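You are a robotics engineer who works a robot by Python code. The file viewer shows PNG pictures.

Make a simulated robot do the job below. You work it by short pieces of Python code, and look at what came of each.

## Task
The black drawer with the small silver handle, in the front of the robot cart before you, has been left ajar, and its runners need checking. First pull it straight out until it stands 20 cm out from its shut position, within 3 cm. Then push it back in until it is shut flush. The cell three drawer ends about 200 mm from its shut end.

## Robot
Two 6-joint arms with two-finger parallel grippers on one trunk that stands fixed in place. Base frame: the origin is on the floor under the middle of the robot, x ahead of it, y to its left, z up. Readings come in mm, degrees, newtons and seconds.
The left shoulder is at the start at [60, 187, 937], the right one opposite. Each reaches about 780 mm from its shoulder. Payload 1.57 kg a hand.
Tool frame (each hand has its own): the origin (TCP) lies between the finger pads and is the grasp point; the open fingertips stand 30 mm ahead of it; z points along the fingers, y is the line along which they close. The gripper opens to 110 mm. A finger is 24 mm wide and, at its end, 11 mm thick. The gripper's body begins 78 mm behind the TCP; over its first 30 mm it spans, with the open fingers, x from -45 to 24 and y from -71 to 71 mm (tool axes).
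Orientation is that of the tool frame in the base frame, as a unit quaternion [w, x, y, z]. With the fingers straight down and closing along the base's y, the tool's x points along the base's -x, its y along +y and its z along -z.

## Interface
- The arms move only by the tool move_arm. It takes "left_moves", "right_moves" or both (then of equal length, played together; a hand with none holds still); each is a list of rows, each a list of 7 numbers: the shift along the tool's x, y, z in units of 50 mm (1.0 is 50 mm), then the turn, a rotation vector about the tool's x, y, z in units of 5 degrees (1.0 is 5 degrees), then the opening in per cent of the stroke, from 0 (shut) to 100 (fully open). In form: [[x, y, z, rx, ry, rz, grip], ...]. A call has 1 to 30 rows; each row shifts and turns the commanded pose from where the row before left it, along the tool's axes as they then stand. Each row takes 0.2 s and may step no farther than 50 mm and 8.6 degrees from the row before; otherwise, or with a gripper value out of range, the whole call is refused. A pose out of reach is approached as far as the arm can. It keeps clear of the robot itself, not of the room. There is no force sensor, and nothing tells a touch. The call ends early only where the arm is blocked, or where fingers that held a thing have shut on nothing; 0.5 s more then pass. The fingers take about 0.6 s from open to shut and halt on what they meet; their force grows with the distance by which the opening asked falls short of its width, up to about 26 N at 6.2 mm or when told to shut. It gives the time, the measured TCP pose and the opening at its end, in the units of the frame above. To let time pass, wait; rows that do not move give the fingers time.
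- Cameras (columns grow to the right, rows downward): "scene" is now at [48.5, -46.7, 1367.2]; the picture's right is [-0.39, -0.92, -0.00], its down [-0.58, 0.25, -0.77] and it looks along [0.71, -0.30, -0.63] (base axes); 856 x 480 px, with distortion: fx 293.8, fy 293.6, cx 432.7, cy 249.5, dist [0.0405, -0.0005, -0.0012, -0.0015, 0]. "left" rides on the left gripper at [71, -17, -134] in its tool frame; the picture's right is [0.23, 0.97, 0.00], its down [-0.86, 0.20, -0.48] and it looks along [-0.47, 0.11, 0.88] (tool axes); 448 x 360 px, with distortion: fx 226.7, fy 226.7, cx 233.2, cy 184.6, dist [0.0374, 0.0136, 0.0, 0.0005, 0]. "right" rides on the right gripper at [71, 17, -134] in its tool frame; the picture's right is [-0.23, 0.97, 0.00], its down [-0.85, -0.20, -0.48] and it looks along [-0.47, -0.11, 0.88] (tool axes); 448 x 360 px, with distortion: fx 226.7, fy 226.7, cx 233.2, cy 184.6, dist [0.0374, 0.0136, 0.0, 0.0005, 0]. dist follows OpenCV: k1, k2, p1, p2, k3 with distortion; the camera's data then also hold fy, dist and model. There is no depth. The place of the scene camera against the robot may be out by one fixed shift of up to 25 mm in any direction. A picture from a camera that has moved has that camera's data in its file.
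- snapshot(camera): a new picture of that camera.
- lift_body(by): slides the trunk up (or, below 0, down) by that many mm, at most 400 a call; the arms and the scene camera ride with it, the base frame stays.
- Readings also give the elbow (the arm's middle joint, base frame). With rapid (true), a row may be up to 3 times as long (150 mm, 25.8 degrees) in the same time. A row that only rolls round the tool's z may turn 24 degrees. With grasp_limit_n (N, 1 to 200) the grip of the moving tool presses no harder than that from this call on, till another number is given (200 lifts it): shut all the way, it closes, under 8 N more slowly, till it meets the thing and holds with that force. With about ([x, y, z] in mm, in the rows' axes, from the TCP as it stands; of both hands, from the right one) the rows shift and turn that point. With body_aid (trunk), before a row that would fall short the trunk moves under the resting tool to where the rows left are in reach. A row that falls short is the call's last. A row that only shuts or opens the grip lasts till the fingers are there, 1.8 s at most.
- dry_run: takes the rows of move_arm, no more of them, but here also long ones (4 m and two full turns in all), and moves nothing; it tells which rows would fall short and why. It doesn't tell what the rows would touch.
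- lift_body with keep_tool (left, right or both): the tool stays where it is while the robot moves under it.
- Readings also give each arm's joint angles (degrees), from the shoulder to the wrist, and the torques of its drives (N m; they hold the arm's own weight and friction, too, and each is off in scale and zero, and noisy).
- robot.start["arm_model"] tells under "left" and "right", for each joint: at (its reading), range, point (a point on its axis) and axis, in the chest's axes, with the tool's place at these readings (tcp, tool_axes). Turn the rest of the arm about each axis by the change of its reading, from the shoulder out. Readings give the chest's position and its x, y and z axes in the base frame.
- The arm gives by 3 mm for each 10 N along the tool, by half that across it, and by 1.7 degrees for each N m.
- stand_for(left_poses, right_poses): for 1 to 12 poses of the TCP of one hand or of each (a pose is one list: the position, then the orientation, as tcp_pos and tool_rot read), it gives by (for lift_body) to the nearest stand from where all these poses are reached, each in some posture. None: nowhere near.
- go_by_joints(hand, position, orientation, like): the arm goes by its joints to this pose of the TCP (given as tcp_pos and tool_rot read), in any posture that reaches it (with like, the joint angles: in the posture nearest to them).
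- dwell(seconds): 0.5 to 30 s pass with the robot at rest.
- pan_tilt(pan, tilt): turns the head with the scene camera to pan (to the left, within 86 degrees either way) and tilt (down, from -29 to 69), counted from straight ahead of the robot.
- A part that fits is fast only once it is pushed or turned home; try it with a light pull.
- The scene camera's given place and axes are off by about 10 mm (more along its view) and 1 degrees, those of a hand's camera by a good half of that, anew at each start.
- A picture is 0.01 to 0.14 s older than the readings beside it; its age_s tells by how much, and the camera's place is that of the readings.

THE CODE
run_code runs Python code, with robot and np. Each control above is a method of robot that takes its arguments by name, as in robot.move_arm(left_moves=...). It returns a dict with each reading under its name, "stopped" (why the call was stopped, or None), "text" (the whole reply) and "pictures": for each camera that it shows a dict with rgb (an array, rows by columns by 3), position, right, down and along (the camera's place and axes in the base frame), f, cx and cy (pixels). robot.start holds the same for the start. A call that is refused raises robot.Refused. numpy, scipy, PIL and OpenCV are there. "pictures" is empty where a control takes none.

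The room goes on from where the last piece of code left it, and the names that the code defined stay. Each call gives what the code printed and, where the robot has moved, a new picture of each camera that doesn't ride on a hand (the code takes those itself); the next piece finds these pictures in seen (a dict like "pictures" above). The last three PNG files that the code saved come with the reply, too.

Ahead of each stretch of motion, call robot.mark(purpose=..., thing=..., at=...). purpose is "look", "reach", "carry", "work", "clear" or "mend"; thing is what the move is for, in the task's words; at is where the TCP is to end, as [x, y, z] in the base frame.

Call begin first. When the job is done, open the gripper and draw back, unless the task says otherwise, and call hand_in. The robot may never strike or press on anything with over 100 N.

Request:
begin()

```text
The code runs in /workdir/runs/start0.
clock: 0.0
left_tcp_pos: [399.8, 82.0, 811.8]
left_tool_rot: [0.0, 0.0, 1.0, 0.0]
left_grip_width: 110.2
left_joint angles: [-17.3, 22.1, 0.0, 107.4, 0.0, 50.5, 17.3]
left_joint torques: [0.36, -10.3, -0.49, -3.7, 0.05, 0.14, -0.03]
left_elbow: [192.4, 144.6, 1190.6]
right_tcp_pos: [351.0, -304.3, 733.5]
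right_tool_rot: [-0.001, 0.0, 1.0, 0.0]
right_grip_width: 110.2
right_joint angles: [21.8, 26.4, 0.0, 123.4, 0.0, 30.2, -21.8]
right_joint torques: [0.12, -8.6, 0.43, -3.55, -0.03, -0.11, 0.03]
right_elbow: [205.9, -245.9, 1180.8]
trunk travel left (down, up): [-465.0, 525.0]
chest position: [0.6, 0.7, 937.0]
chest axes: [[1.0, -0.0002, -0.0011], [0.0002, 1.0, 0.0007], [0.0011, -0.0007, 1.0]]
head pan, tilt: [-23.2, 39.3]
at 0 s; pictures: scene
```

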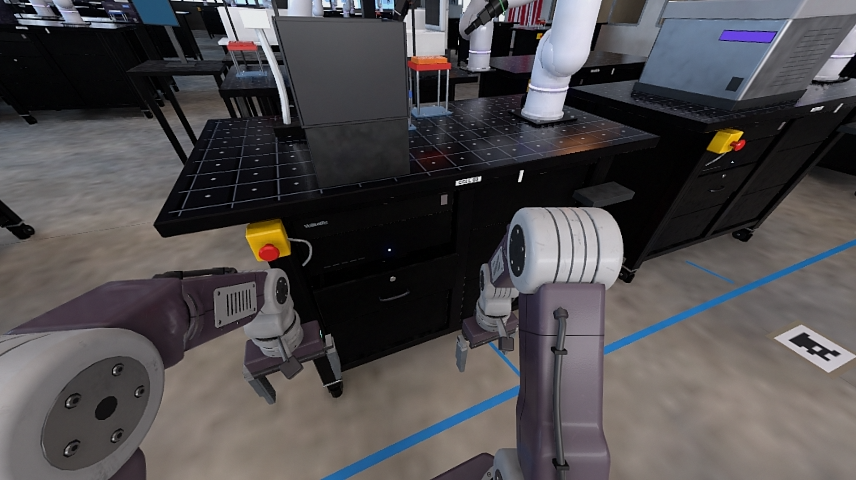

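```python
import numpy as np, cv2
from PIL import Image
print(robot.start.keys())
print(robot.start['arm_model'])
S={}
for c in ['scene','left','right']:
    r=robot.snapshot(camera=c)
    p=r['pictures'][c]; S[c]=p
    print(c,{k:v for k,v in p.items() if k!='rgb'})
def gam(im,g=0.5):
    return (255*(im/255.)**g).astype(np.uint8)
im=S['scene']['rgb']
Image.fromarray(gam(im[170:400,270:520])).resize((1250,1150),Image.BICUBIC).save('a.png')
Image.fromarray(gam(S['left']['rgb'],0.7)).resize((896,720),Image.BICUBIC).save('l.png')
Image.fromarray(gam(S['right']['rgb'],0.7)).resize((896,720),Image.BICUBIC).save('r.png')
```

```text
dict_keys(['stopped', 'text', 'clock', 'left_tcp_pos', 'left_tool_rot', 'left_grip_width', 'left_joint angles', 'left_joint torques', 'left_elbow', 'right_tcp_pos', 'right_tool_rot', 'right_grip_width', 'right_joint angles', 'right_joint torques', 'right_elbow', 'trunk travel left (down, up)', 'chest position', 'chest axes', 'head pan, tilt', 'pictures', 'arm_model'])
{'left': {'at': [-17.28, 22.11, 0.0, 107.38, 0.01, 50.49, 17.26], 'range': [[-129.0, 129.0], [-18.0, 155.0], [0.0, 0.0], [2.0, 147.0], [-164.0, 164.0], [-55.0, 115.0], [-172.0, 172.0]], 'point': [[59.1, 187.9, -99.7], [59.0, 188.0, 0.3], [89.7, 178.4, 79.7], [190.9, 147.0, 252.5], [270.5, 122.2, 227.3], [396.5, 83.0, 118.7], [396.6, 82.9, 48.7]], 'axis': [[-0.0011, 0.0007, 1.0], [0.2971, 0.9548, -0.0003], [0.0, 0.0, 0.0], [0.2971, 0.9548, -0.0003], [-0.7375, 0.2297, 0.6351], [0.297, 0.9549, -0.0004], [-0.0013, 0.0008, 1.0]], 'slides': [False, False, False, False, False, False, False], 'tcp': [396.9, 82.8, -124.3], 'tool_axes': [[-1.0, 0.0003, -0.0013], [0.0003, 1.0, -0.0008], [0.0013, -0.0008, -1.0]]}, 'right': {'at': [21.83, 26.39, 0.0, 123.41, -0.01, 30.19, -21.81], 'range': [[-129.0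, 129.0], [-18.0, 155.0], [0.0, 0.0], [2.0, 147.0], [-164.0, 164.0], [-55.0, 115.0], [-172.0, 172.0]], 'point': [[59.1, -186.8, -99.5], [59.0, -186.8, 0.5], [94.3, -200.9, 77.3], [204.4, -244.9, 241.8], [268.8, -270.7, 189.2], [348.7, -302.8, 41.6], [348.8, -302.8, -28.4]], 'axis': [[0.0011, -0.0007, -1.0], [0.3718, 0.9283, -0.0002], [0.0, 0.0, 0.0], [0.3718, 0.9283, -0.0002], [0.4678, -0.1876, -0.8637], [0.3717, 0.9283, -0.0003], [0.0011, -0.0007, -1.0]], 'slides': [False, False, False, False, False, False, False], 'tcp': [349.0, -303.0, -201.4], 'tool_axes': [[-1.0, 0.0002, -0.0011], [0.0002, 1.0, -0.0007], [0.0011, -0.0007, -1.0]]}}
scene {'position': array([  48.5,  -46.7, 1367.2]), 'right': array([-3.936e-01, -9.193e-01, -2.000e-04]), 'down': array([-0.5835,  0.25  , -0.7727]), 'along': array([ 0.7104, -0.304 , -0.6347]), 'f': 293.8, 'cx': 432.7, 'cy': 249.5, 'fy': 293.6, 'dist': array([ 0.0405, -0.0005, -0.0012, -0.0015,  0.    ]), 'model': 'radial', 'age_s': 0.024}
left {'position': array([327.9,  65.9, 946. ]), 'right': array([-2.276e-01,  9.737e-01,  8.000e-04]), 'down': array([0.8555, 0.1995, 0.4778]), 'along': array([ 0.4651,  0.1095, -0.8785]), 'f': 226.7, 'cx': 233.2, 'cy': 184.6, 'fy': 226.7, 'dist': array([0.0374, 0.0136, 0.    , 0.0005, 0.    ]), 'model': 'radial', 'age_s': 0.031}
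right {'position': array([ 278.9, -288.2,  868.4]), 'right': array([ 2.278e-01,  9.737e-01, -7.000e-04]), 'down': array([ 0.8551, -0.1997,  0.4783]), 'along': array([ 0.4656, -0.1096, -0.8782]), 'f': 226.7, 'cx': 233.2, 'cy': 184.6, 'fy': 226.7, 'dist': array([0.0374, 0.0136, 0.    , 0.0005, 0.    ]), 'model': 'radial', 'age_s': 0.04}
at 0 s; pictures: a.png, l.png, r.png
```

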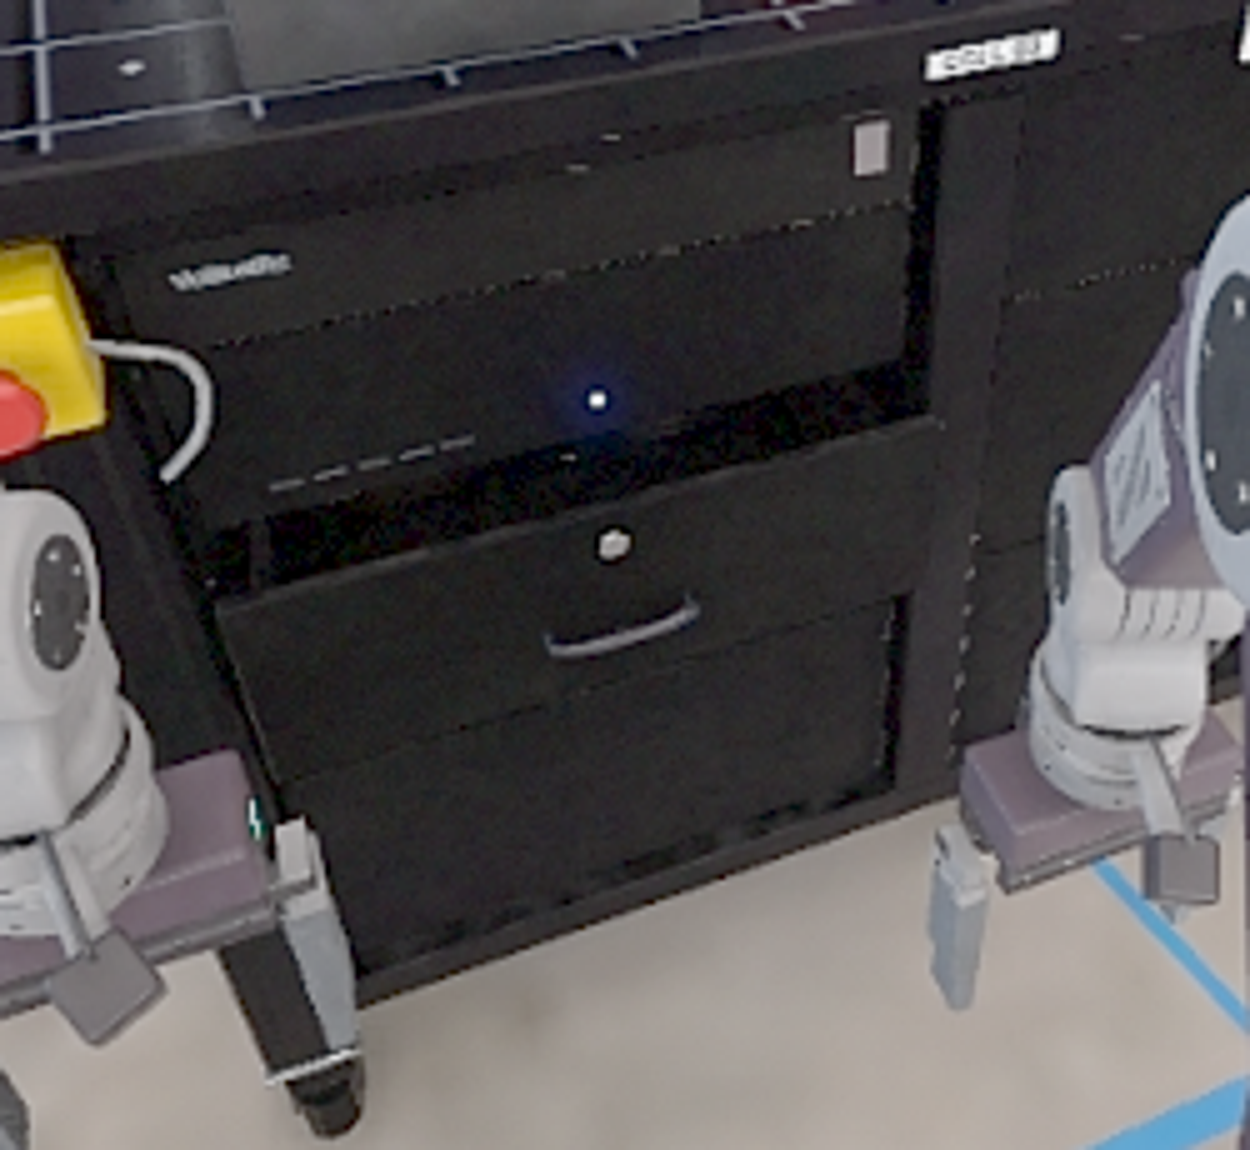

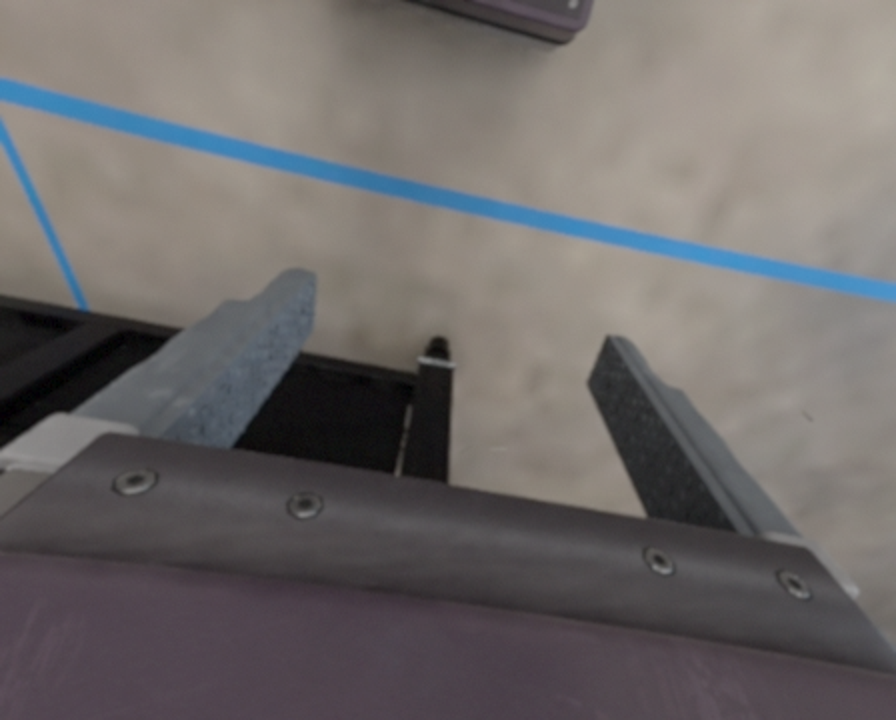

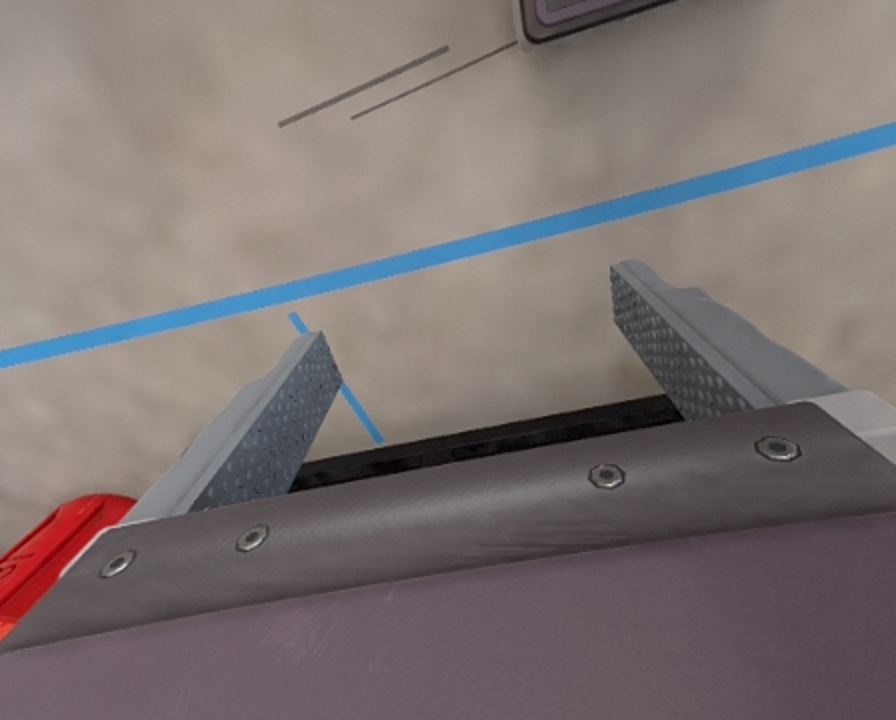

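```python
def ray(p,u,v):
    K=np.array([[p['f'],0,p['cx']],[0,p.get('fy',p['f']),p['cy']],[0,0,1.]])
    x,y=cv2.undistortPoints(np.array([[[u,v]]],float),K,np.array(p['dist'],float))[0,0]
    d=x*np.array(p['right'])+y*np.array(p['down'])+np.array(p['along'])
    return np.array(p['position'],float),d/np.linalg.norm(d)
def hit(p,u,v,ax,val):
    o,d=ray(p,u,v); return o+d*(val-o[ax])/d[ax]
def tri(*obs):
    A=np.zeros((3,3));b=np.zeros(3);R=[]
    for p,u,v in obs:
        o,d=ray(p,u,v);M=np.eye(3)-np.outer(d,d);A+=M;b+=M@o;R.append((o,M))
    X=np.linalg.solve(A,b)
    return X.round(1),[round(float(np.linalg.norm(M@(X-o))),1) for o,M in R]
def proj(p,X):
    X=np.atleast_2d(np.array(X,float))-p['position']
    c=np.stack([X@p['right'],X@p['down'],X@p['along']],1)
    K=np.array([[p['f'],0,p['cx']],[0,p.get('fy',p['f']),p['cy']],[0,0,1.]])
    return cv2.projectPoints(c,np.zeros(3),np.zeros(3),K,np.array(p['dist'],float))[0][:,0]
def avg(cam,n=8):
    ims=[]
    for i in range(n):
        p=robot.snapshot(camera=cam)['pictures'][cam]; ims.append(p['rgb'].astype(float))
    p=dict(p); p['rgb']=np.mean(ims,0); return p
def crop(p,x0,y0,x1,y1,s,name,g=0.5,gain=1):
    im=np.clip(p['rgb'][y0:y1,x0:x1].astype(float)*gain,0,255)
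    Image.fromarray(gam(im,g)).resize(((x1-x0)*s,(y1-y0)*s),Image.BICUBIC).save(name)
s=S['scene']
c=lambda x,y:(270+(x+.5)/5-.5,170+(y+.5)/5-.5)
print('wheel floor',hit(s,*c(335,1135),2,0))
print('plate L',tri((s,*c(268,1080)),(S['left'],455/2,365/2)))
print('plate R',tri((s,*c(358,1055)),(S['left'],418/2,359/2)))
print('tape',hit(s,340,475,2,0),hit(s,620,343,2,0),hit(s,850,245,2,0))
for z in [850,900,950]:
    print(z,'top',hit(s,155,224,2,z),hit(s,659,137,2,z),hit(s,208,120,2,z))
for z in [550,600]:
    print(z,'drawer top',hit(s,*c(218,603),2,z),hit(s,*c(938,418),2,z))
for x in [650,700,750,800]:
    print(x,'handle',hit(s,*c(550,645),0,x),hit(s,*c(695,610),0,x), 'lock',hit(s,*c(614,544),0,x))
sa=avg('scene',12)
crop(sa,280,190,480,370,6,'a.png',0.6,3)
crop(sa,0,0,856,480,2,'b.png',0.6,1)
```

```text
wheel floor [786.12446577 108.96573576   0.        ]
plate L (array([661.6, 116.9, 323.7]), [10.3, 10.3])
plate R (array([733.1,  63.6, 191.5]), [6.4, 6.4])
tape [491.84679202 139.58155646   0.        ] [  485.54038799 -1297.35334912     0.        ] [  469.23755626 -3399.39603358     0.        ]
850 top [1061.2979214   417.94500828  850.        ] [  990.09647    -1667.05408624   850.        ] [2167.905393    409.95618909  850.        ]
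900 top [963.3862894 373.0257306 900.       ] [  899.06819564 -1510.40732616   900.        ] [1963.01314696  365.80922572  900.        ]
950 top [865.4746574  328.10645293 950.        ] [  808.03992128 -1353.76056609   950.        ] [1758.12090092  321.66226235  950.        ]
550 drawer top [918.30258072  64.7358184  550.        ] [ 898.35767138 -525.40542936  550.        ]
600 drawer top [865.08411641  57.91766994 600.        ] [ 846.35952703 -496.11606144  600.        ]
650 handle [ 650.         -131.69207338  695.64044902] [ 650.         -222.745312    686.87602909] lock [ 650.         -177.32861426  762.52105723]
700 handle [ 700.         -138.75708364  639.81671244] [ 700.         -237.37917002  630.32374556] lock [ 700.         -188.18718568  712.25680596]
750 handle [ 750.         -145.82209389  583.99297587] [ 750.         -252.01302805  573.77146203] lock [ 750.         -199.04575711  661.99255469]
800 handle [ 800.         -152.88710415  528.1692393 ] [ 800.         -266.64688607  517.21917849] lock [ 800.         -209.90432854  611.72830342]
at 0 s; pictures: a.png, b.png
```

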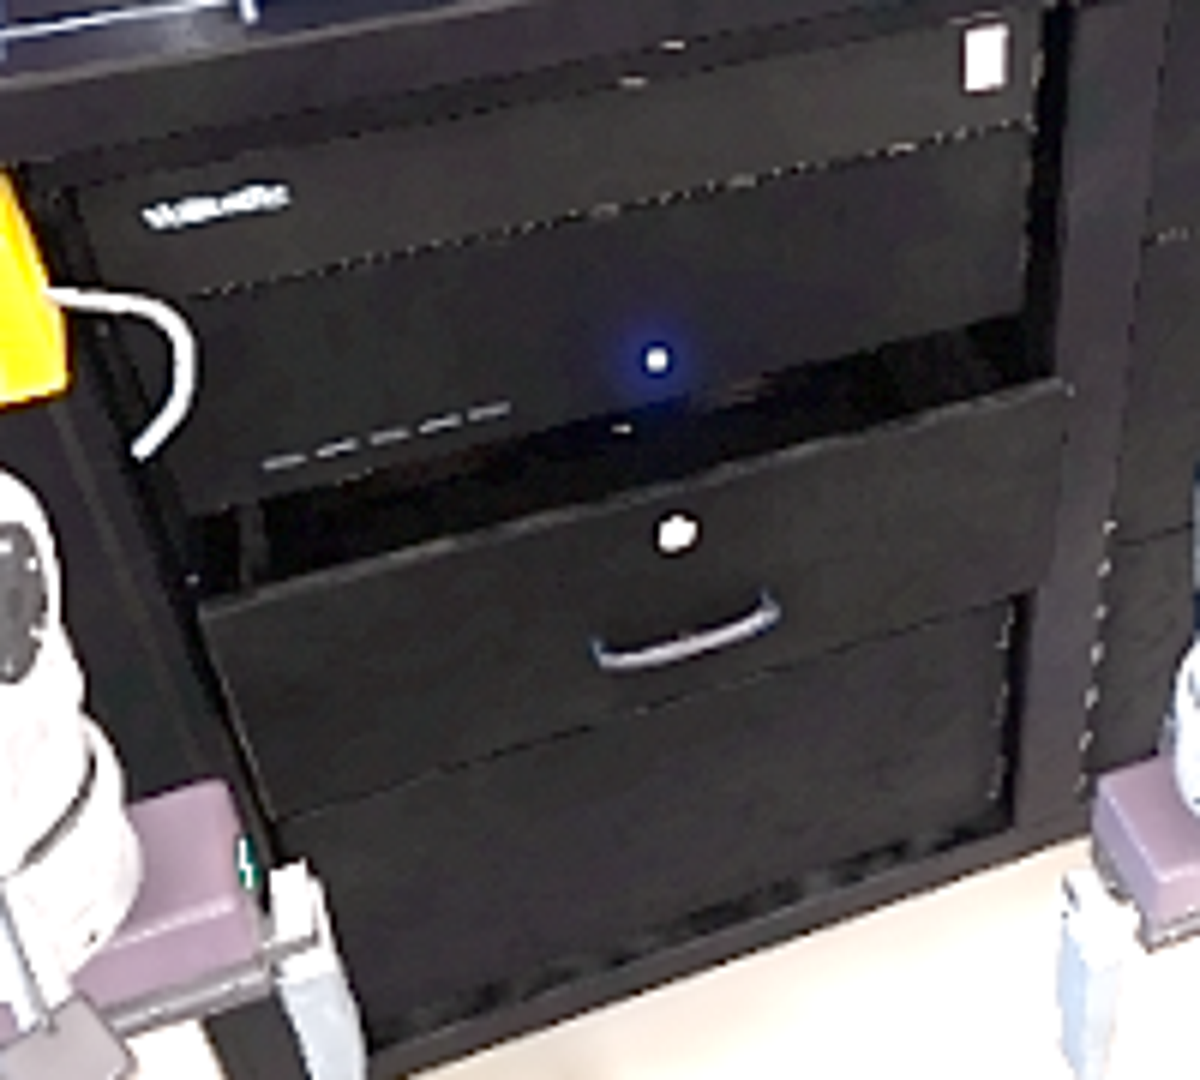

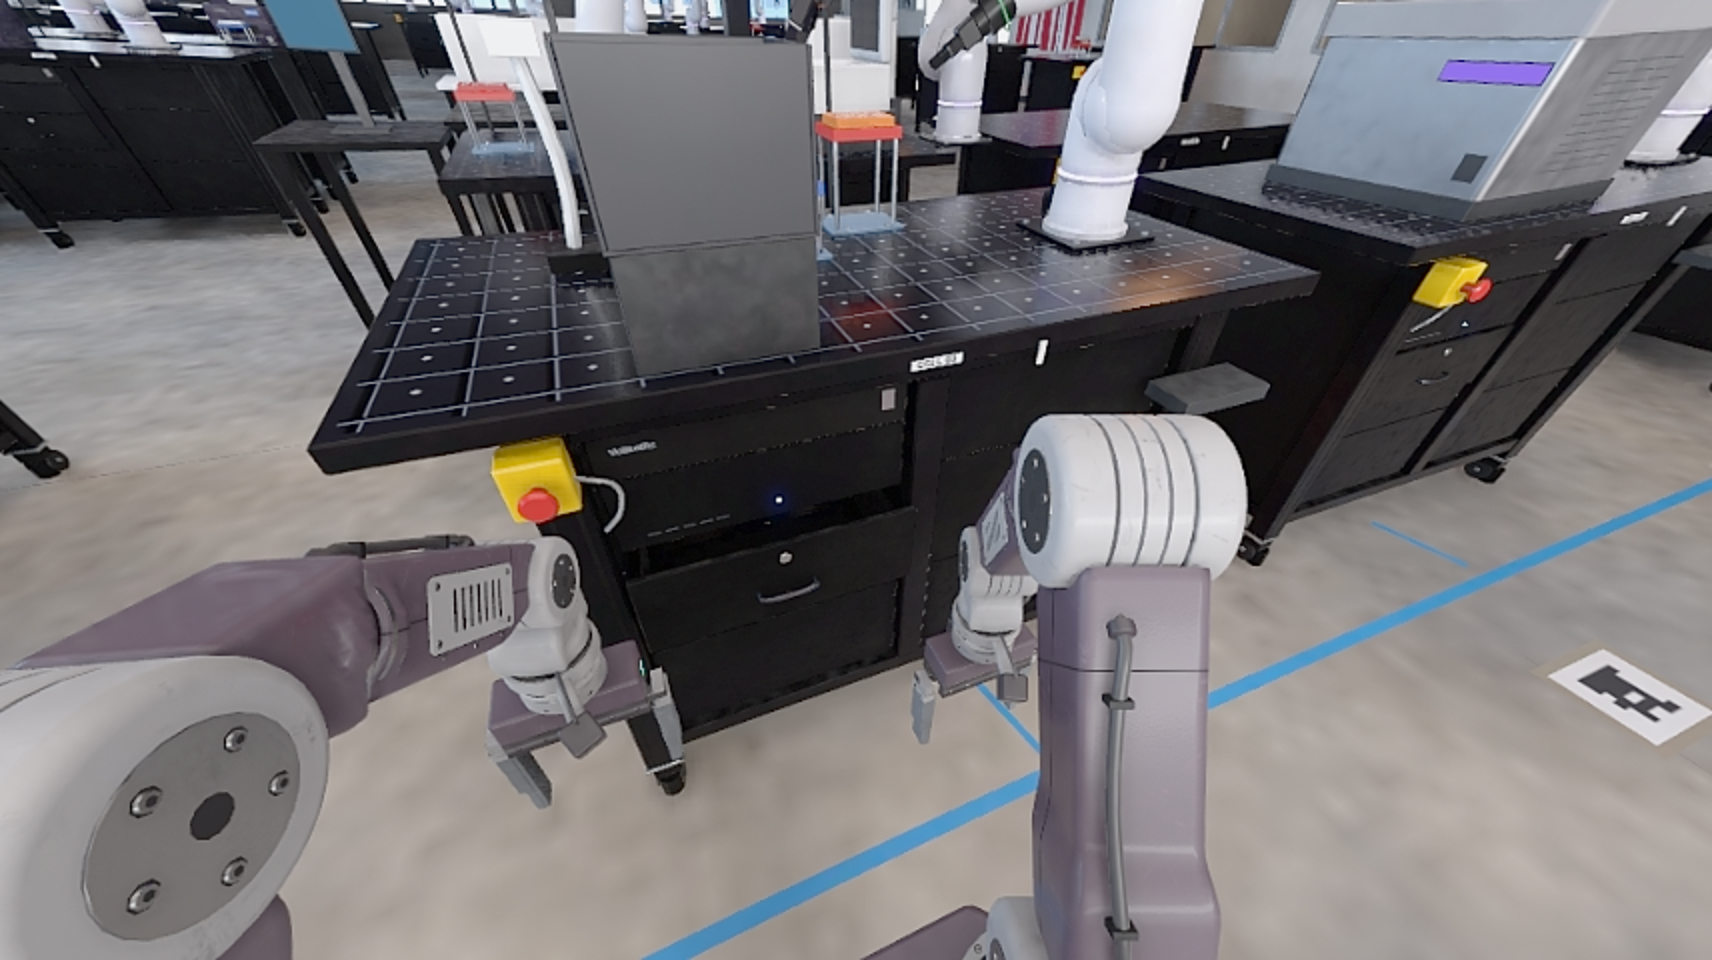

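```python
from scipy.spatial.transform import Rotation as Rot, Slerp
def q2R(q): return Rot.from_quat([q[1],q[2],q[3],q[0]]).as_matrix()
def R2q(R):
    q=Rot.from_matrix(R).as_quat(); return [float(q[3]),float(q[0]),float(q[1]),float(q[2])]
def toolR(tilt,yaw=0,side=-1):
    t=np.radians(tilt); z=np.array([np.cos(t),0,-np.sin(t)]); x=np.array([0,side,0.]); y=np.cross(z,x)
    return Rot.from_euler('z',yaw,degrees=True).as_matrix()@np.stack([x,y,z],1)
print('red',hit(S['right'],50,250,2,0),hit(S['right'],50,250,2,300))
for tilt in [0,5,10,15,20,30]:
    q=R2q(toolR(tilt))
    r=robot.stand_for(right_poses=[[x,-190,625]+q for x in (520,600,680,770)])
    print(tilt,r['text'])
```

```text
red [  893.16741326 -1372.10789586     0.        ] [ 680.96079882 -997.6579088   300.        ]
0 by: None
5 by: -400.0
10 by: -400.0
15 by: -300.0
20 by: -300.0
30 by: -200.0
at 0 s; pictures: scene
```

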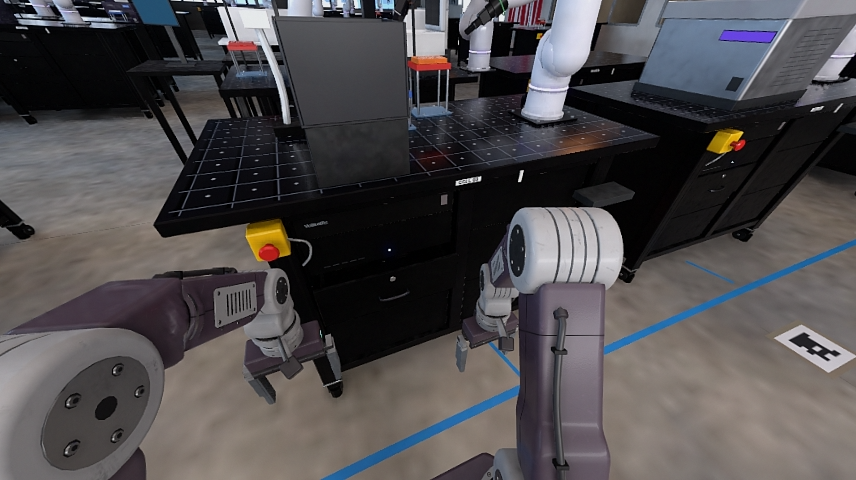

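```python
robot.mark(purpose="reach",thing="silver handle of the black drawer",at=[351,-304,334])
st=robot.lift_body(by=-400)
print(st['text'])
sb=avg('scene',12)
print({k:v for k,v in sb.items() if k!='rgb'})
print(proj(sb,[[710,-190,630]]))
crop(sb,240,40,480,260,5,'a.png',0.6,3)
```

```text
clock: 5.5
left_tcp_pos: [397.8, 81.9, 411.8]
left_tool_rot: [-0.001, 0.0, 1.0, 0.001]
left_grip_width: 110.2
left_joint angles: [-17.3, 22.1, 0.0, 107.4, 0.0, 50.5, 17.3]
left_joint torques: [0.26, -9.82, -0.46, -3.43, 0.07, 0.04, -0.02]
left_elbow: [190.6, 143.9, 788.4]
right_tcp_pos: [349.7, -303.5, 333.8]
right_tool_rot: [-0.001, 0.0, 1.0, 0.001]
right_grip_width: 110.2
right_joint angles: [21.8, 26.5, 0.0, 123.3, 0.0, 30.3, -21.8]
right_joint torques: [0.02, -8.26, 0.39, -3.87, -0.05, -0.06, 0.06]
right_elbow: [207.5, -244.4, 776.3]
trunk travel left (down, up): [-65.0, 925.0]
chest position: [-0.3, -0.4, 537.2]
chest axes: [[1.0, 0.0, -0.0011], [0.0, 1.0, 0.0007], [0.0011, -0.0007, 1.0]]
head pan, tilt: [-23.2, 39.3]
{'position': array([ 48.1, -46.4, 967.8]), 'right': array([-3.934e-01, -9.194e-01, -2.000e-04]), 'down': array([-0.5835,  0.2498, -0.7727]), 'along': array([ 0.7105, -0.3039, -0.6347]), 'f': 293.8, 'cx': 432.7, 'cy': 249.5, 'fy': 293.6, 'dist': array([ 0.0405, -0.0005, -0.0012, -0.0015,  0.    ]), 'model': 'radial', 'age_s': 0.028}
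[[380.68799071 184.26197978]]
at 5 s; pictures: scene, a.png
```

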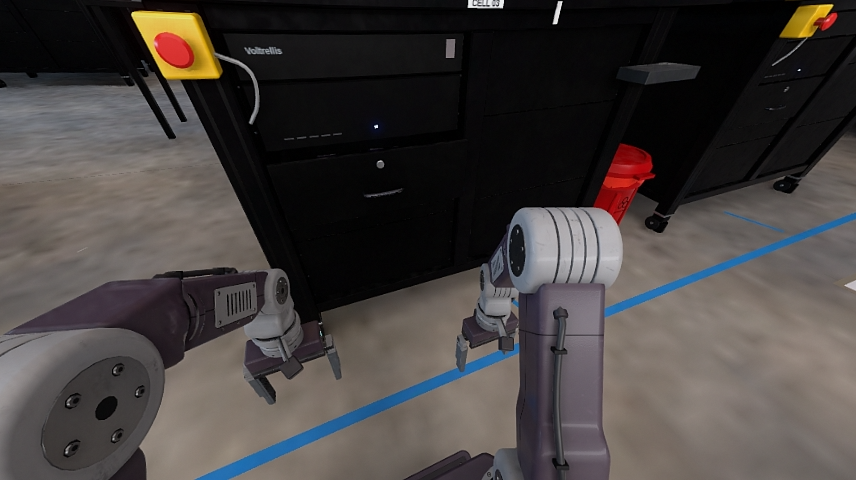

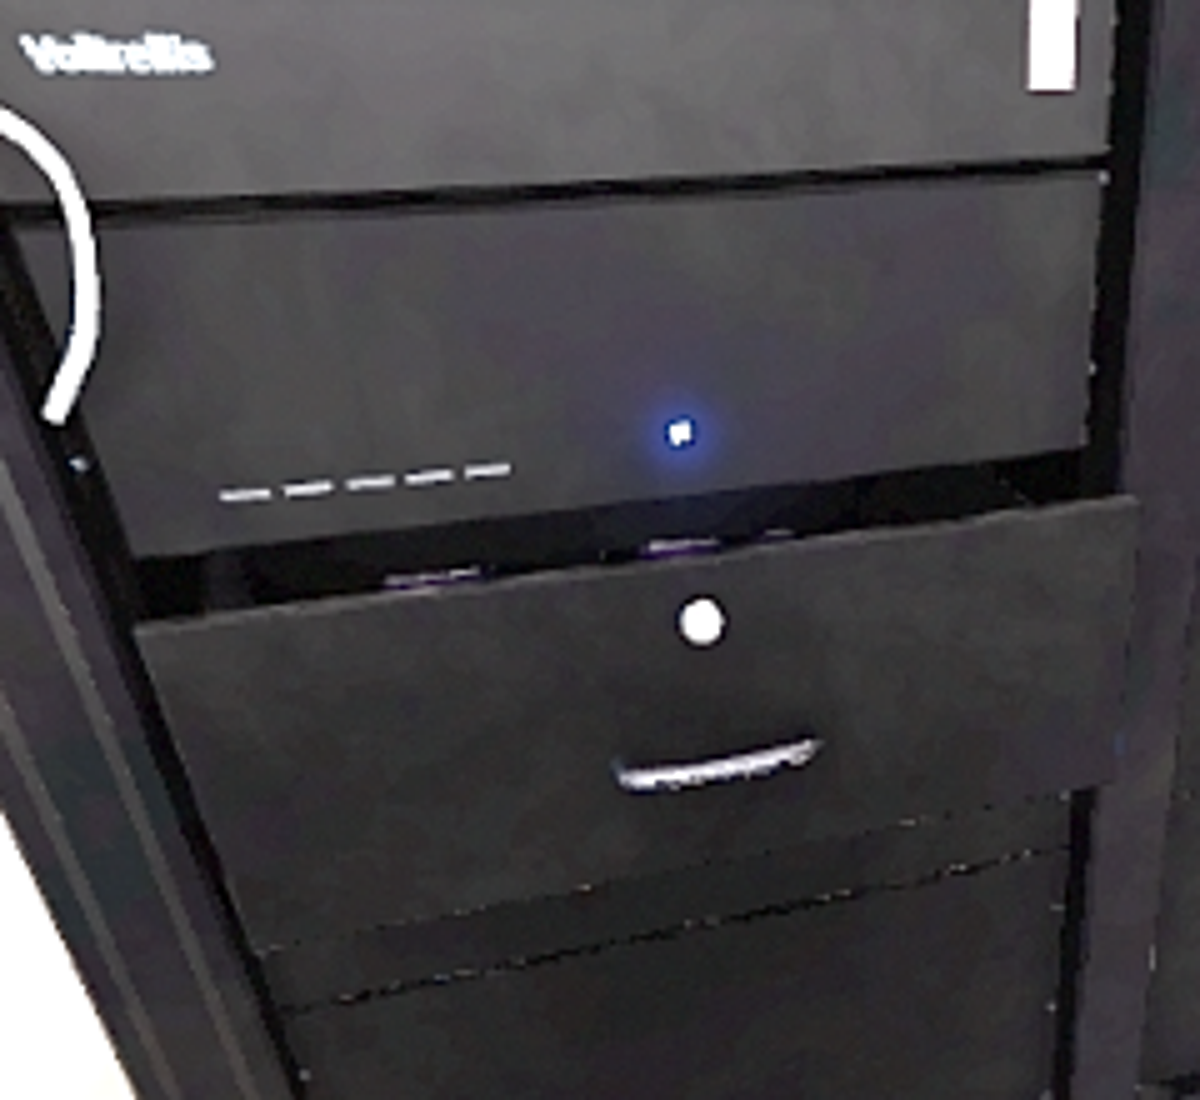

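```python
def cc(x0,y0,s): return lambda x,y:(x0+(x+.5)/s-.5,y0+(y+.5)/s-.5)
ca=cc(280,190,6); cb=cc(240,40,5)
pts={'lock':((677,533),(703,620)),'led':((657,359),(680,432)),
'hL':((603,661),(625,780)),'hR':((776,612),(817,747)),'hmid':((692,646),(722,770)),
'hLfoot':((597,642),(617,764)),'hRfoot':((765,595),(806,733)),
'dTL':((200,608),(137,630)),'dTR':((1063,381),(1138,498)),'dBL':((277,821),(260,953)),'dBR':((1040,588),(1112,786)),
'dash1':((284,462),(245,495)),'dash5':((490,410),(488,470)),'stickBL':((966,88),(1030,90)),'stickBR':((1003,83),(1075,89)),
'panBR':((1022,312),(1084,448)),'panTR':((1032,124),(1104,176))}
for k,(a,b) in pts.items(): print(k,tri((sa,*ca(*a)),(sb,*cb(*b))))
crop(sb,350,150,420,210,14,'a.png',0.6,1.5)
crop(sa,365,265,425,315,16,'b.png',0.6,1.5)
```

```text
lock (array([ 743.4, -200.1,  667.9]), [2.4, 2.4])
led (array([ 814.2, -216.2,  734.9]), [2.3, 2.3])
hL (array([ 733.6, -147.4,  595.4]), [2.9, 2.9])
hR (array([ 730. , -249.8,  595.1]), [2.4, 2.4])
hmid (array([ 724. , -196.4,  595.8]), [2.1, 2.1])
hLfoot (array([ 746.5, -147.1,  598.2]), [2.4, 2.4])
hRfoot (array([ 743.4, -248. ,  597.3]), [2.6, 2.6])
dTL (array([762.1,  44. , 694.4]), [2.1, 2.1])
dTR (array([ 748.8, -443.2,  693.3]), [3.4, 3.4])
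dBL (array([753.7,  44. , 526.5]), [2.5, 2.5])
dBR (array([ 741.5, -434.2,  526. ]), [4.9, 4.9])
dash1 (array([817.6, -12.1, 727.9]), [2.4, 2.4])
dash5 (array([ 817.8, -121.1,  726.6]), [2.2, 2.2])
stickBL (array([ 810.5, -403.8,  868.7]), [2.5, 2.5])
stickBR (array([ 807.4, -425.4,  868.4]), [3.2, 3.2])
panBR (array([ 810.6, -443.6,  701.1]), [1.5, 1.5])
panTR (array([ 818.5, -449.9,  829.9]), [2.8, 2.8])
at 5 s; pictures: a.png, b.png
```

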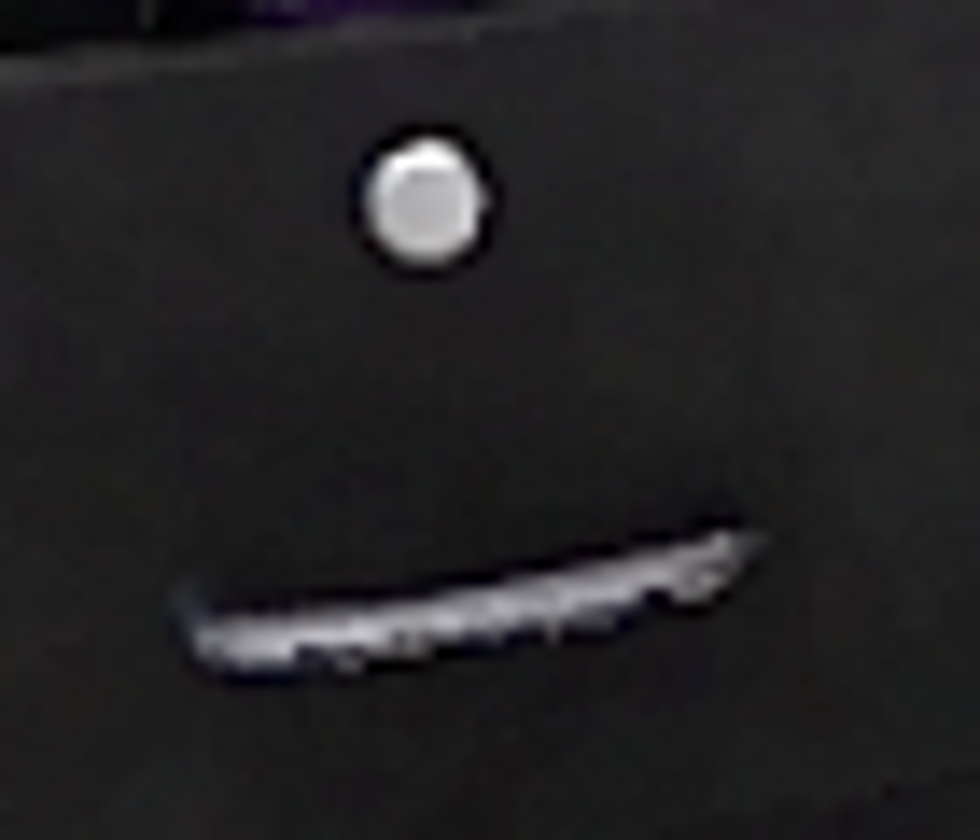

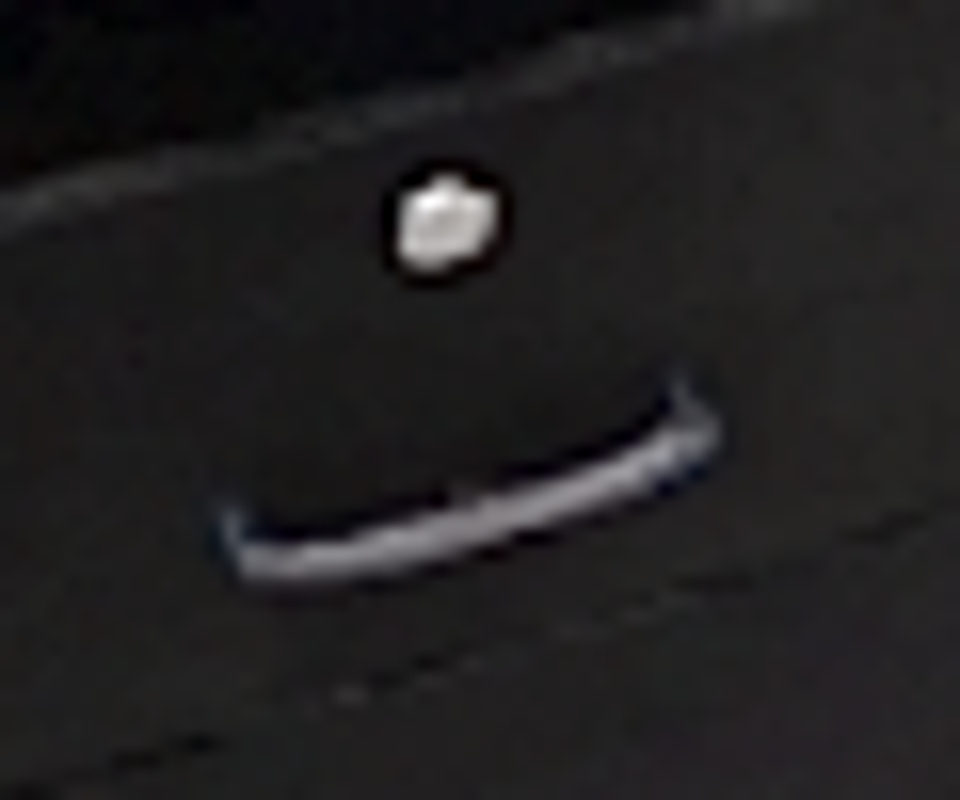

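```python
def rows_from(P0,R0,poses,grips):
    rows=[];P,R=np.array(P0,float),R0
    for (Pn,Rn),g in zip(poses,grips):
        d=R.T@(np.array(Pn)-P)/50; rv=np.degrees(Rot.from_matrix(R.T@Rn).as_rotvec())/5
        rows.append([float(v) for v in (*d,*rv,g)]);P,R=np.array(Pn,float),Rn
    return rows
sh=np.array([59,-187.])
P0=np.array(st['right_tcp_pos']);R0=q2R(st['right_tool_rot'])
P1=np.array([600,-197,598.]);TILT=7
def az(P): return np.degrees(np.arctan2(P[1]-sh[1],P[0]-sh[0]))
roll0=np.degrees(Rot.from_matrix(toolR(90,az(P0)).T@R0).as_rotvec());print(roll0)
roll0b=np.degrees(Rot.from_matrix(toolR(90,az(P0),1).T@R0).as_rotvec());print(roll0b)
def ease(n,a=0.25):
    t=(np.arange(n)+.5)/n; v=np.minimum(1,np.minimum(t,1-t)/a); return np.cumsum(v)/v.sum()
N=20;poses=[];gr=[]
C=np.array([480,-215,560.])
for u in ease(N):
    P=(1-u)**2*P0+2*u*(1-u)*C+u*u*P1
    R=toolR(90+(TILT-90)*u,az(P)-az(P1)*u**8)@Rot.from_euler('z',roll0[2]*(1-u),degrees=True).as_matrix()
    poses.append((P,R));gr.append(100-55*u)
rows=rows_from(P0,R0,poses,gr)
A=np.array(rows);print(np.linalg.norm(A[:,:3],axis=1).max()*50,np.linalg.norm(A[:,3:6],axis=1).max()*5)
print(robot.dry_run(right_moves=rows)['text'])
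Rg=toolR(TILT)
ext=poses+[(np.array([x,-197,594.]),Rg) for x in (715,560,800)]
print(robot.dry_run(right_moves=rows_from(P0,R0,ext,gr+[45]*3))['text'])
```

```text
[-1.68908228e-01  3.25858833e-02  6.81611723e+01]
[ 3.61733911e-02  1.87503998e-01 -1.11838694e+02]
31.982142572935086 8.696472675778107
every row is in reach
every row is in reach
at 5 s; pictures: scene
```

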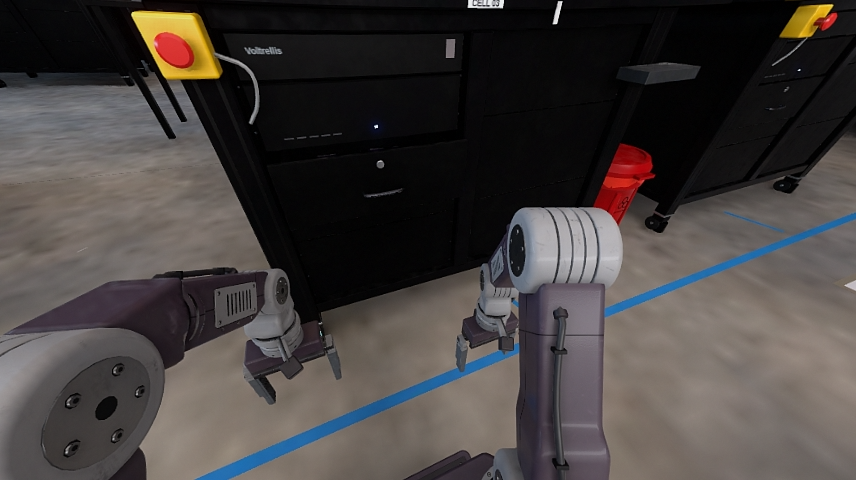

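```python
N=22;poses=[];gr=[]
for u in ease(N):
    P=(1-u)**2*P0+2*u*(1-u)*C+u*u*P1
    R=toolR(90+(TILT-90)*u,az(P)-az(P1)*u**8)@Rot.from_euler('z',roll0[2]*(1-u),degrees=True).as_matrix()
    poses.append((P,R));gr.append(100-55*u)
rows=rows_from(P0,R0,poses,gr)
robot.mark(purpose="reach",thing="silver handle of the black drawer",at=P1.tolist())
st=robot.move_arm(right_moves=rows);print(st['text'])
Pc,Rc=poses[-1]
h1=avg('right',12);print({k:v for k,v in h1.items() if k!='rgb'})
s1=avg('scene',12)
crop(h1,0,0,448,360,3,'a.png',0.6,1.5)
print(proj(h1,[[724,-197,594],[743,-200,668],[814,-216,735]])*3)
```

```text
clock: 11.3
left_tcp_pos: [398.3, 81.9, 411.5]
left_tool_rot: [-0.001, 0.0, 1.0, 0.0]
left_grip_width: 110.2
left_joint angles: [-17.3, 22.2, 0.0, 107.3, 0.0, 50.5, 17.3]
left_joint torques: [0.47, -10.39, -0.47, -3.7, 0.05, 0.11, -0.01]
left_elbow: [192.2, 146.0, 789.3]
right_tcp_pos: [599.2, -196.1, 597.1]
right_tool_rot: [0.467, -0.529, 0.533, -0.467]
right_grip_width: 50.9
right_joint angles: [1.7, 16.3, 0.0, 124.3, -2.2, -43.4, -88.5]
right_joint torques: [-0.14, -9.08, 0.4, -5.71, 0.02, -1.33, 0.01]
right_elbow: [171.4, -192.0, 802.1]
right joints allow a turn about the tool's z of: [260.0, -80.0]
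trunk travel left (down, up): [-65.0, 925.0]
chest position: [-0.3, -0.2, 537.1]
chest axes: [[1.0, 0.0, -0.0011], [0.0, 1.0, 0.0003], [0.0011, -0.0003, 1.0]]
head pan, tilt: [-23.2, 39.3]
{'position': array([ 463.5, -268.8,  597.9]), 'right': array([-0.1228,  0.23  , -0.9654]), 'down': array([-0.4474,  0.8556,  0.2606]), 'along': array([ 0.8859,  0.464 , -0.0021]), 'f': 226.7, 'cx': 233.2, 'cy': 184.6, 'fy': 226.7, 'dist': array([0.0374, 0.0136, 0.    , 0.0005, 0.    ]), 'model': 'radial', 'age_s': 0.045}
[[669.40731897 408.99855559]
 [488.91656692 436.62987511]
 [364.18588973 397.79332747]]
at 11 s; pictures: scene, a.png
```

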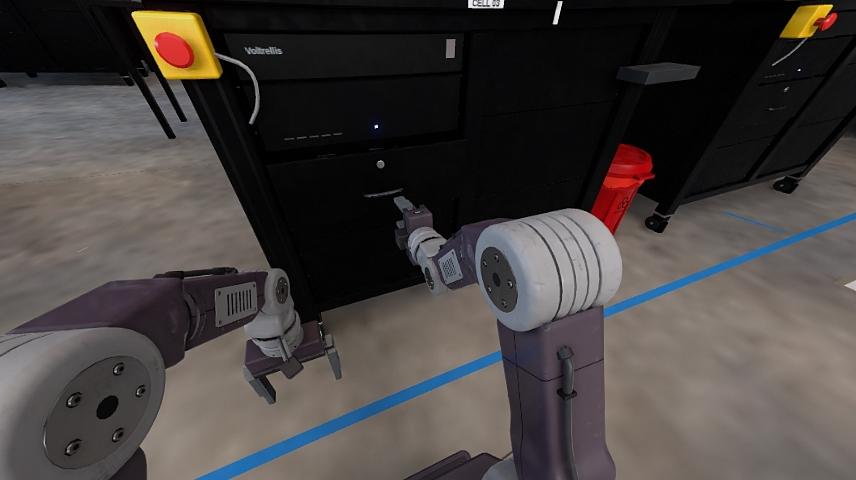

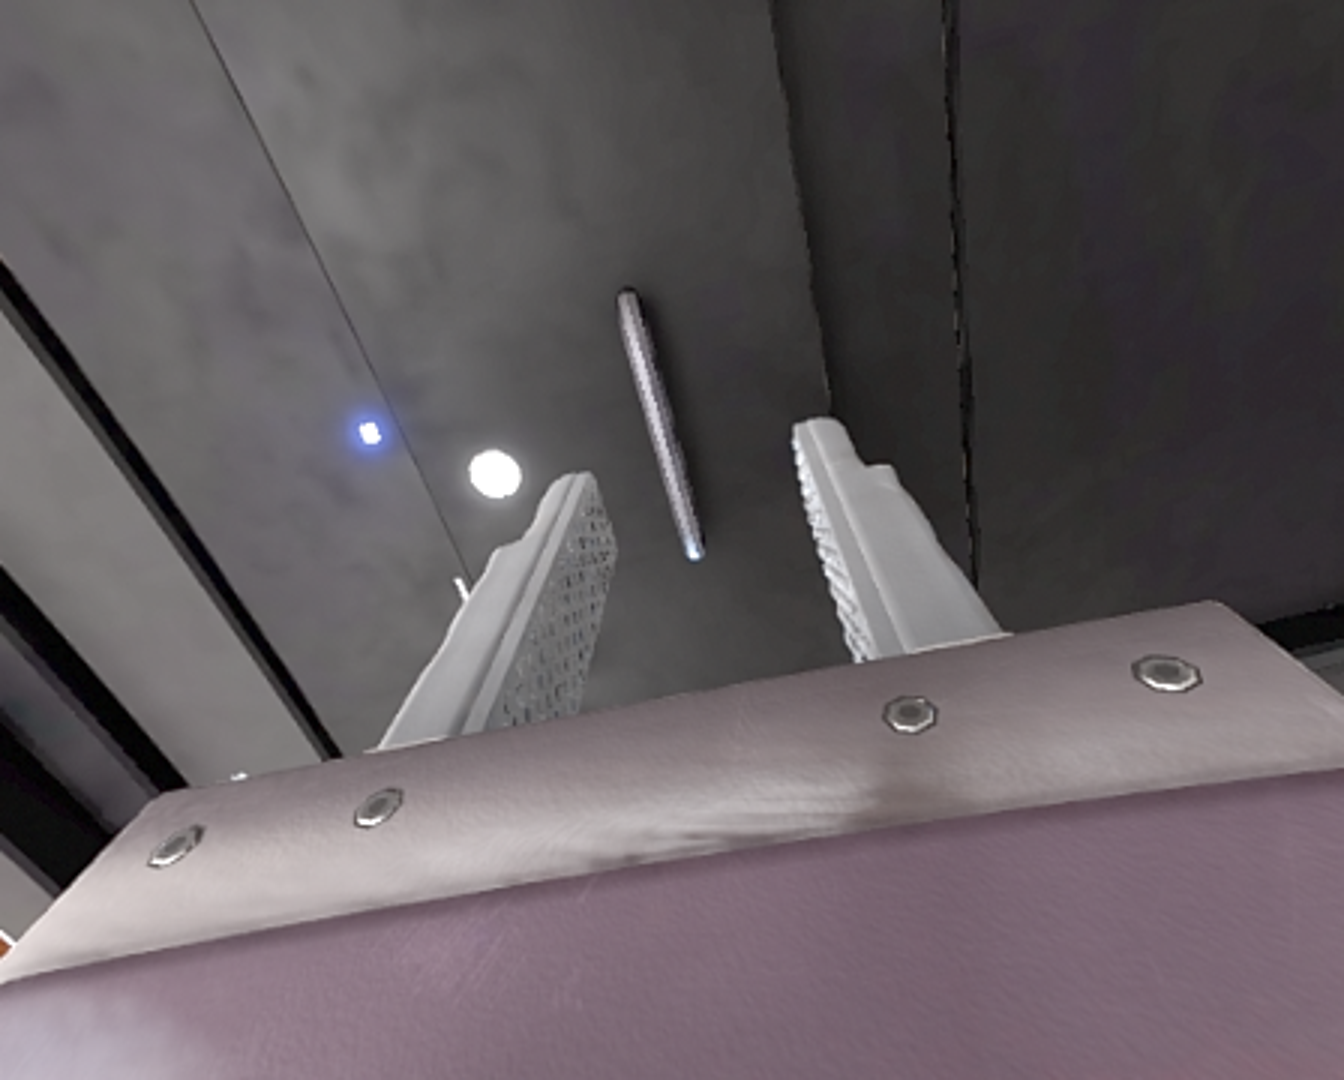

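```python
c3=cc(0,0,3)
Pm=np.array(st['right_tcp_pos']);Rm=q2R(st['right_tool_rot'])
for sy in(-1,1):
    for sx in (12,-12):
        print(sy,sx,(proj(h1,Pm+Rm@np.array([sx,sy*25.4,30]))+.5)*3-.5)
for x in (730,745,760):
    print(x,'lock',hit(h1,*c3(495,473),0,x).round(1),'led',hit(h1,*c3(370,433),0,x+70).round(1),'hR',hit(h1,*c3(627,288),0,x-8).round(1),'hL',hit(h1,*c3(696,560),0,x-10).round(1))
    print('  top',hit(h1,*c3(191,0),0,x+5).round(1),hit(h1,*c3(465,570),0,x+5).round(1),'bot',hit(h1,*c3(770,0),0,x+5).round(1),hit(h1,*c3(829,400),0,x+5).round(1))
print(tri((h1,*c3(495,473)),(sa,*ca(677,533)),(sb,*cb(703,620))))
crop(s1,370,175,450,255,12,'a.png',0.6,1.5)
for sy in(-1,1):
    for sx in (12,-12):
        print(sy,sx,(proj(s1,Pm+Rm@np.array([sx,sy*(25.4+8),30]))+.5-[370,175])*12-.5)
crop(h1,170,80,300,210,8,'b.png',0.6,1.5)
```

```text
-1 12 [[598.51897071 484.34595635]]
-1 -12 [[624.20791456 562.561376  ]]
1 12 [[791.32223539 442.21156351]]
1 -12 [[805.85036838 525.46066572]]
730 lock [ 730.  -189.1  668.2] led [ 800.  -202.6  734.7] hR [ 722.  -243.3  597.9] hL [ 720.  -132.6  599.8]
  top [ 735.  -342.9  697.1] [ 735.  -149.4  697.5] bot [ 735.  -311.1  530.7] [ 735.  -180.6  529.5]
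745 lock [ 745.  -184.6  672.1] led [ 815.  -199.6  740.8] hR [ 737.  -241.9  598. ] hL [ 735.  -124.6  599.9]
  top [ 750.  -346.9  702.6] [ 750.  -142.9  703. ] bot [ 750.  -313.4  527. ] [ 750.  -175.7  525.8]
760 lock [ 760.  -180.1  676.1] led [ 830.  -196.7  746.9] hR [ 752.  -240.4  598. ] hL [ 750.  -116.7  600. ]
  top [ 765.  -351.   708.1] [ 765.  -136.3  708.5] bot [ 765.  -315.7  523.3] [ 765.  -170.9  522. ]
(array([ 734.7, -194.9,  671.9]), [7.5, 4.0, 5.6])
-1 12 [[337.51186861 287.36708982]]
-1 -12 [[216.87367998 311.2165303 ]]
1 12 [[374.36112675 595.3692886 ]]
1 -12 [[260.34461597 621.23840834]]
at 11 s; pictures: a.png, b.png
```

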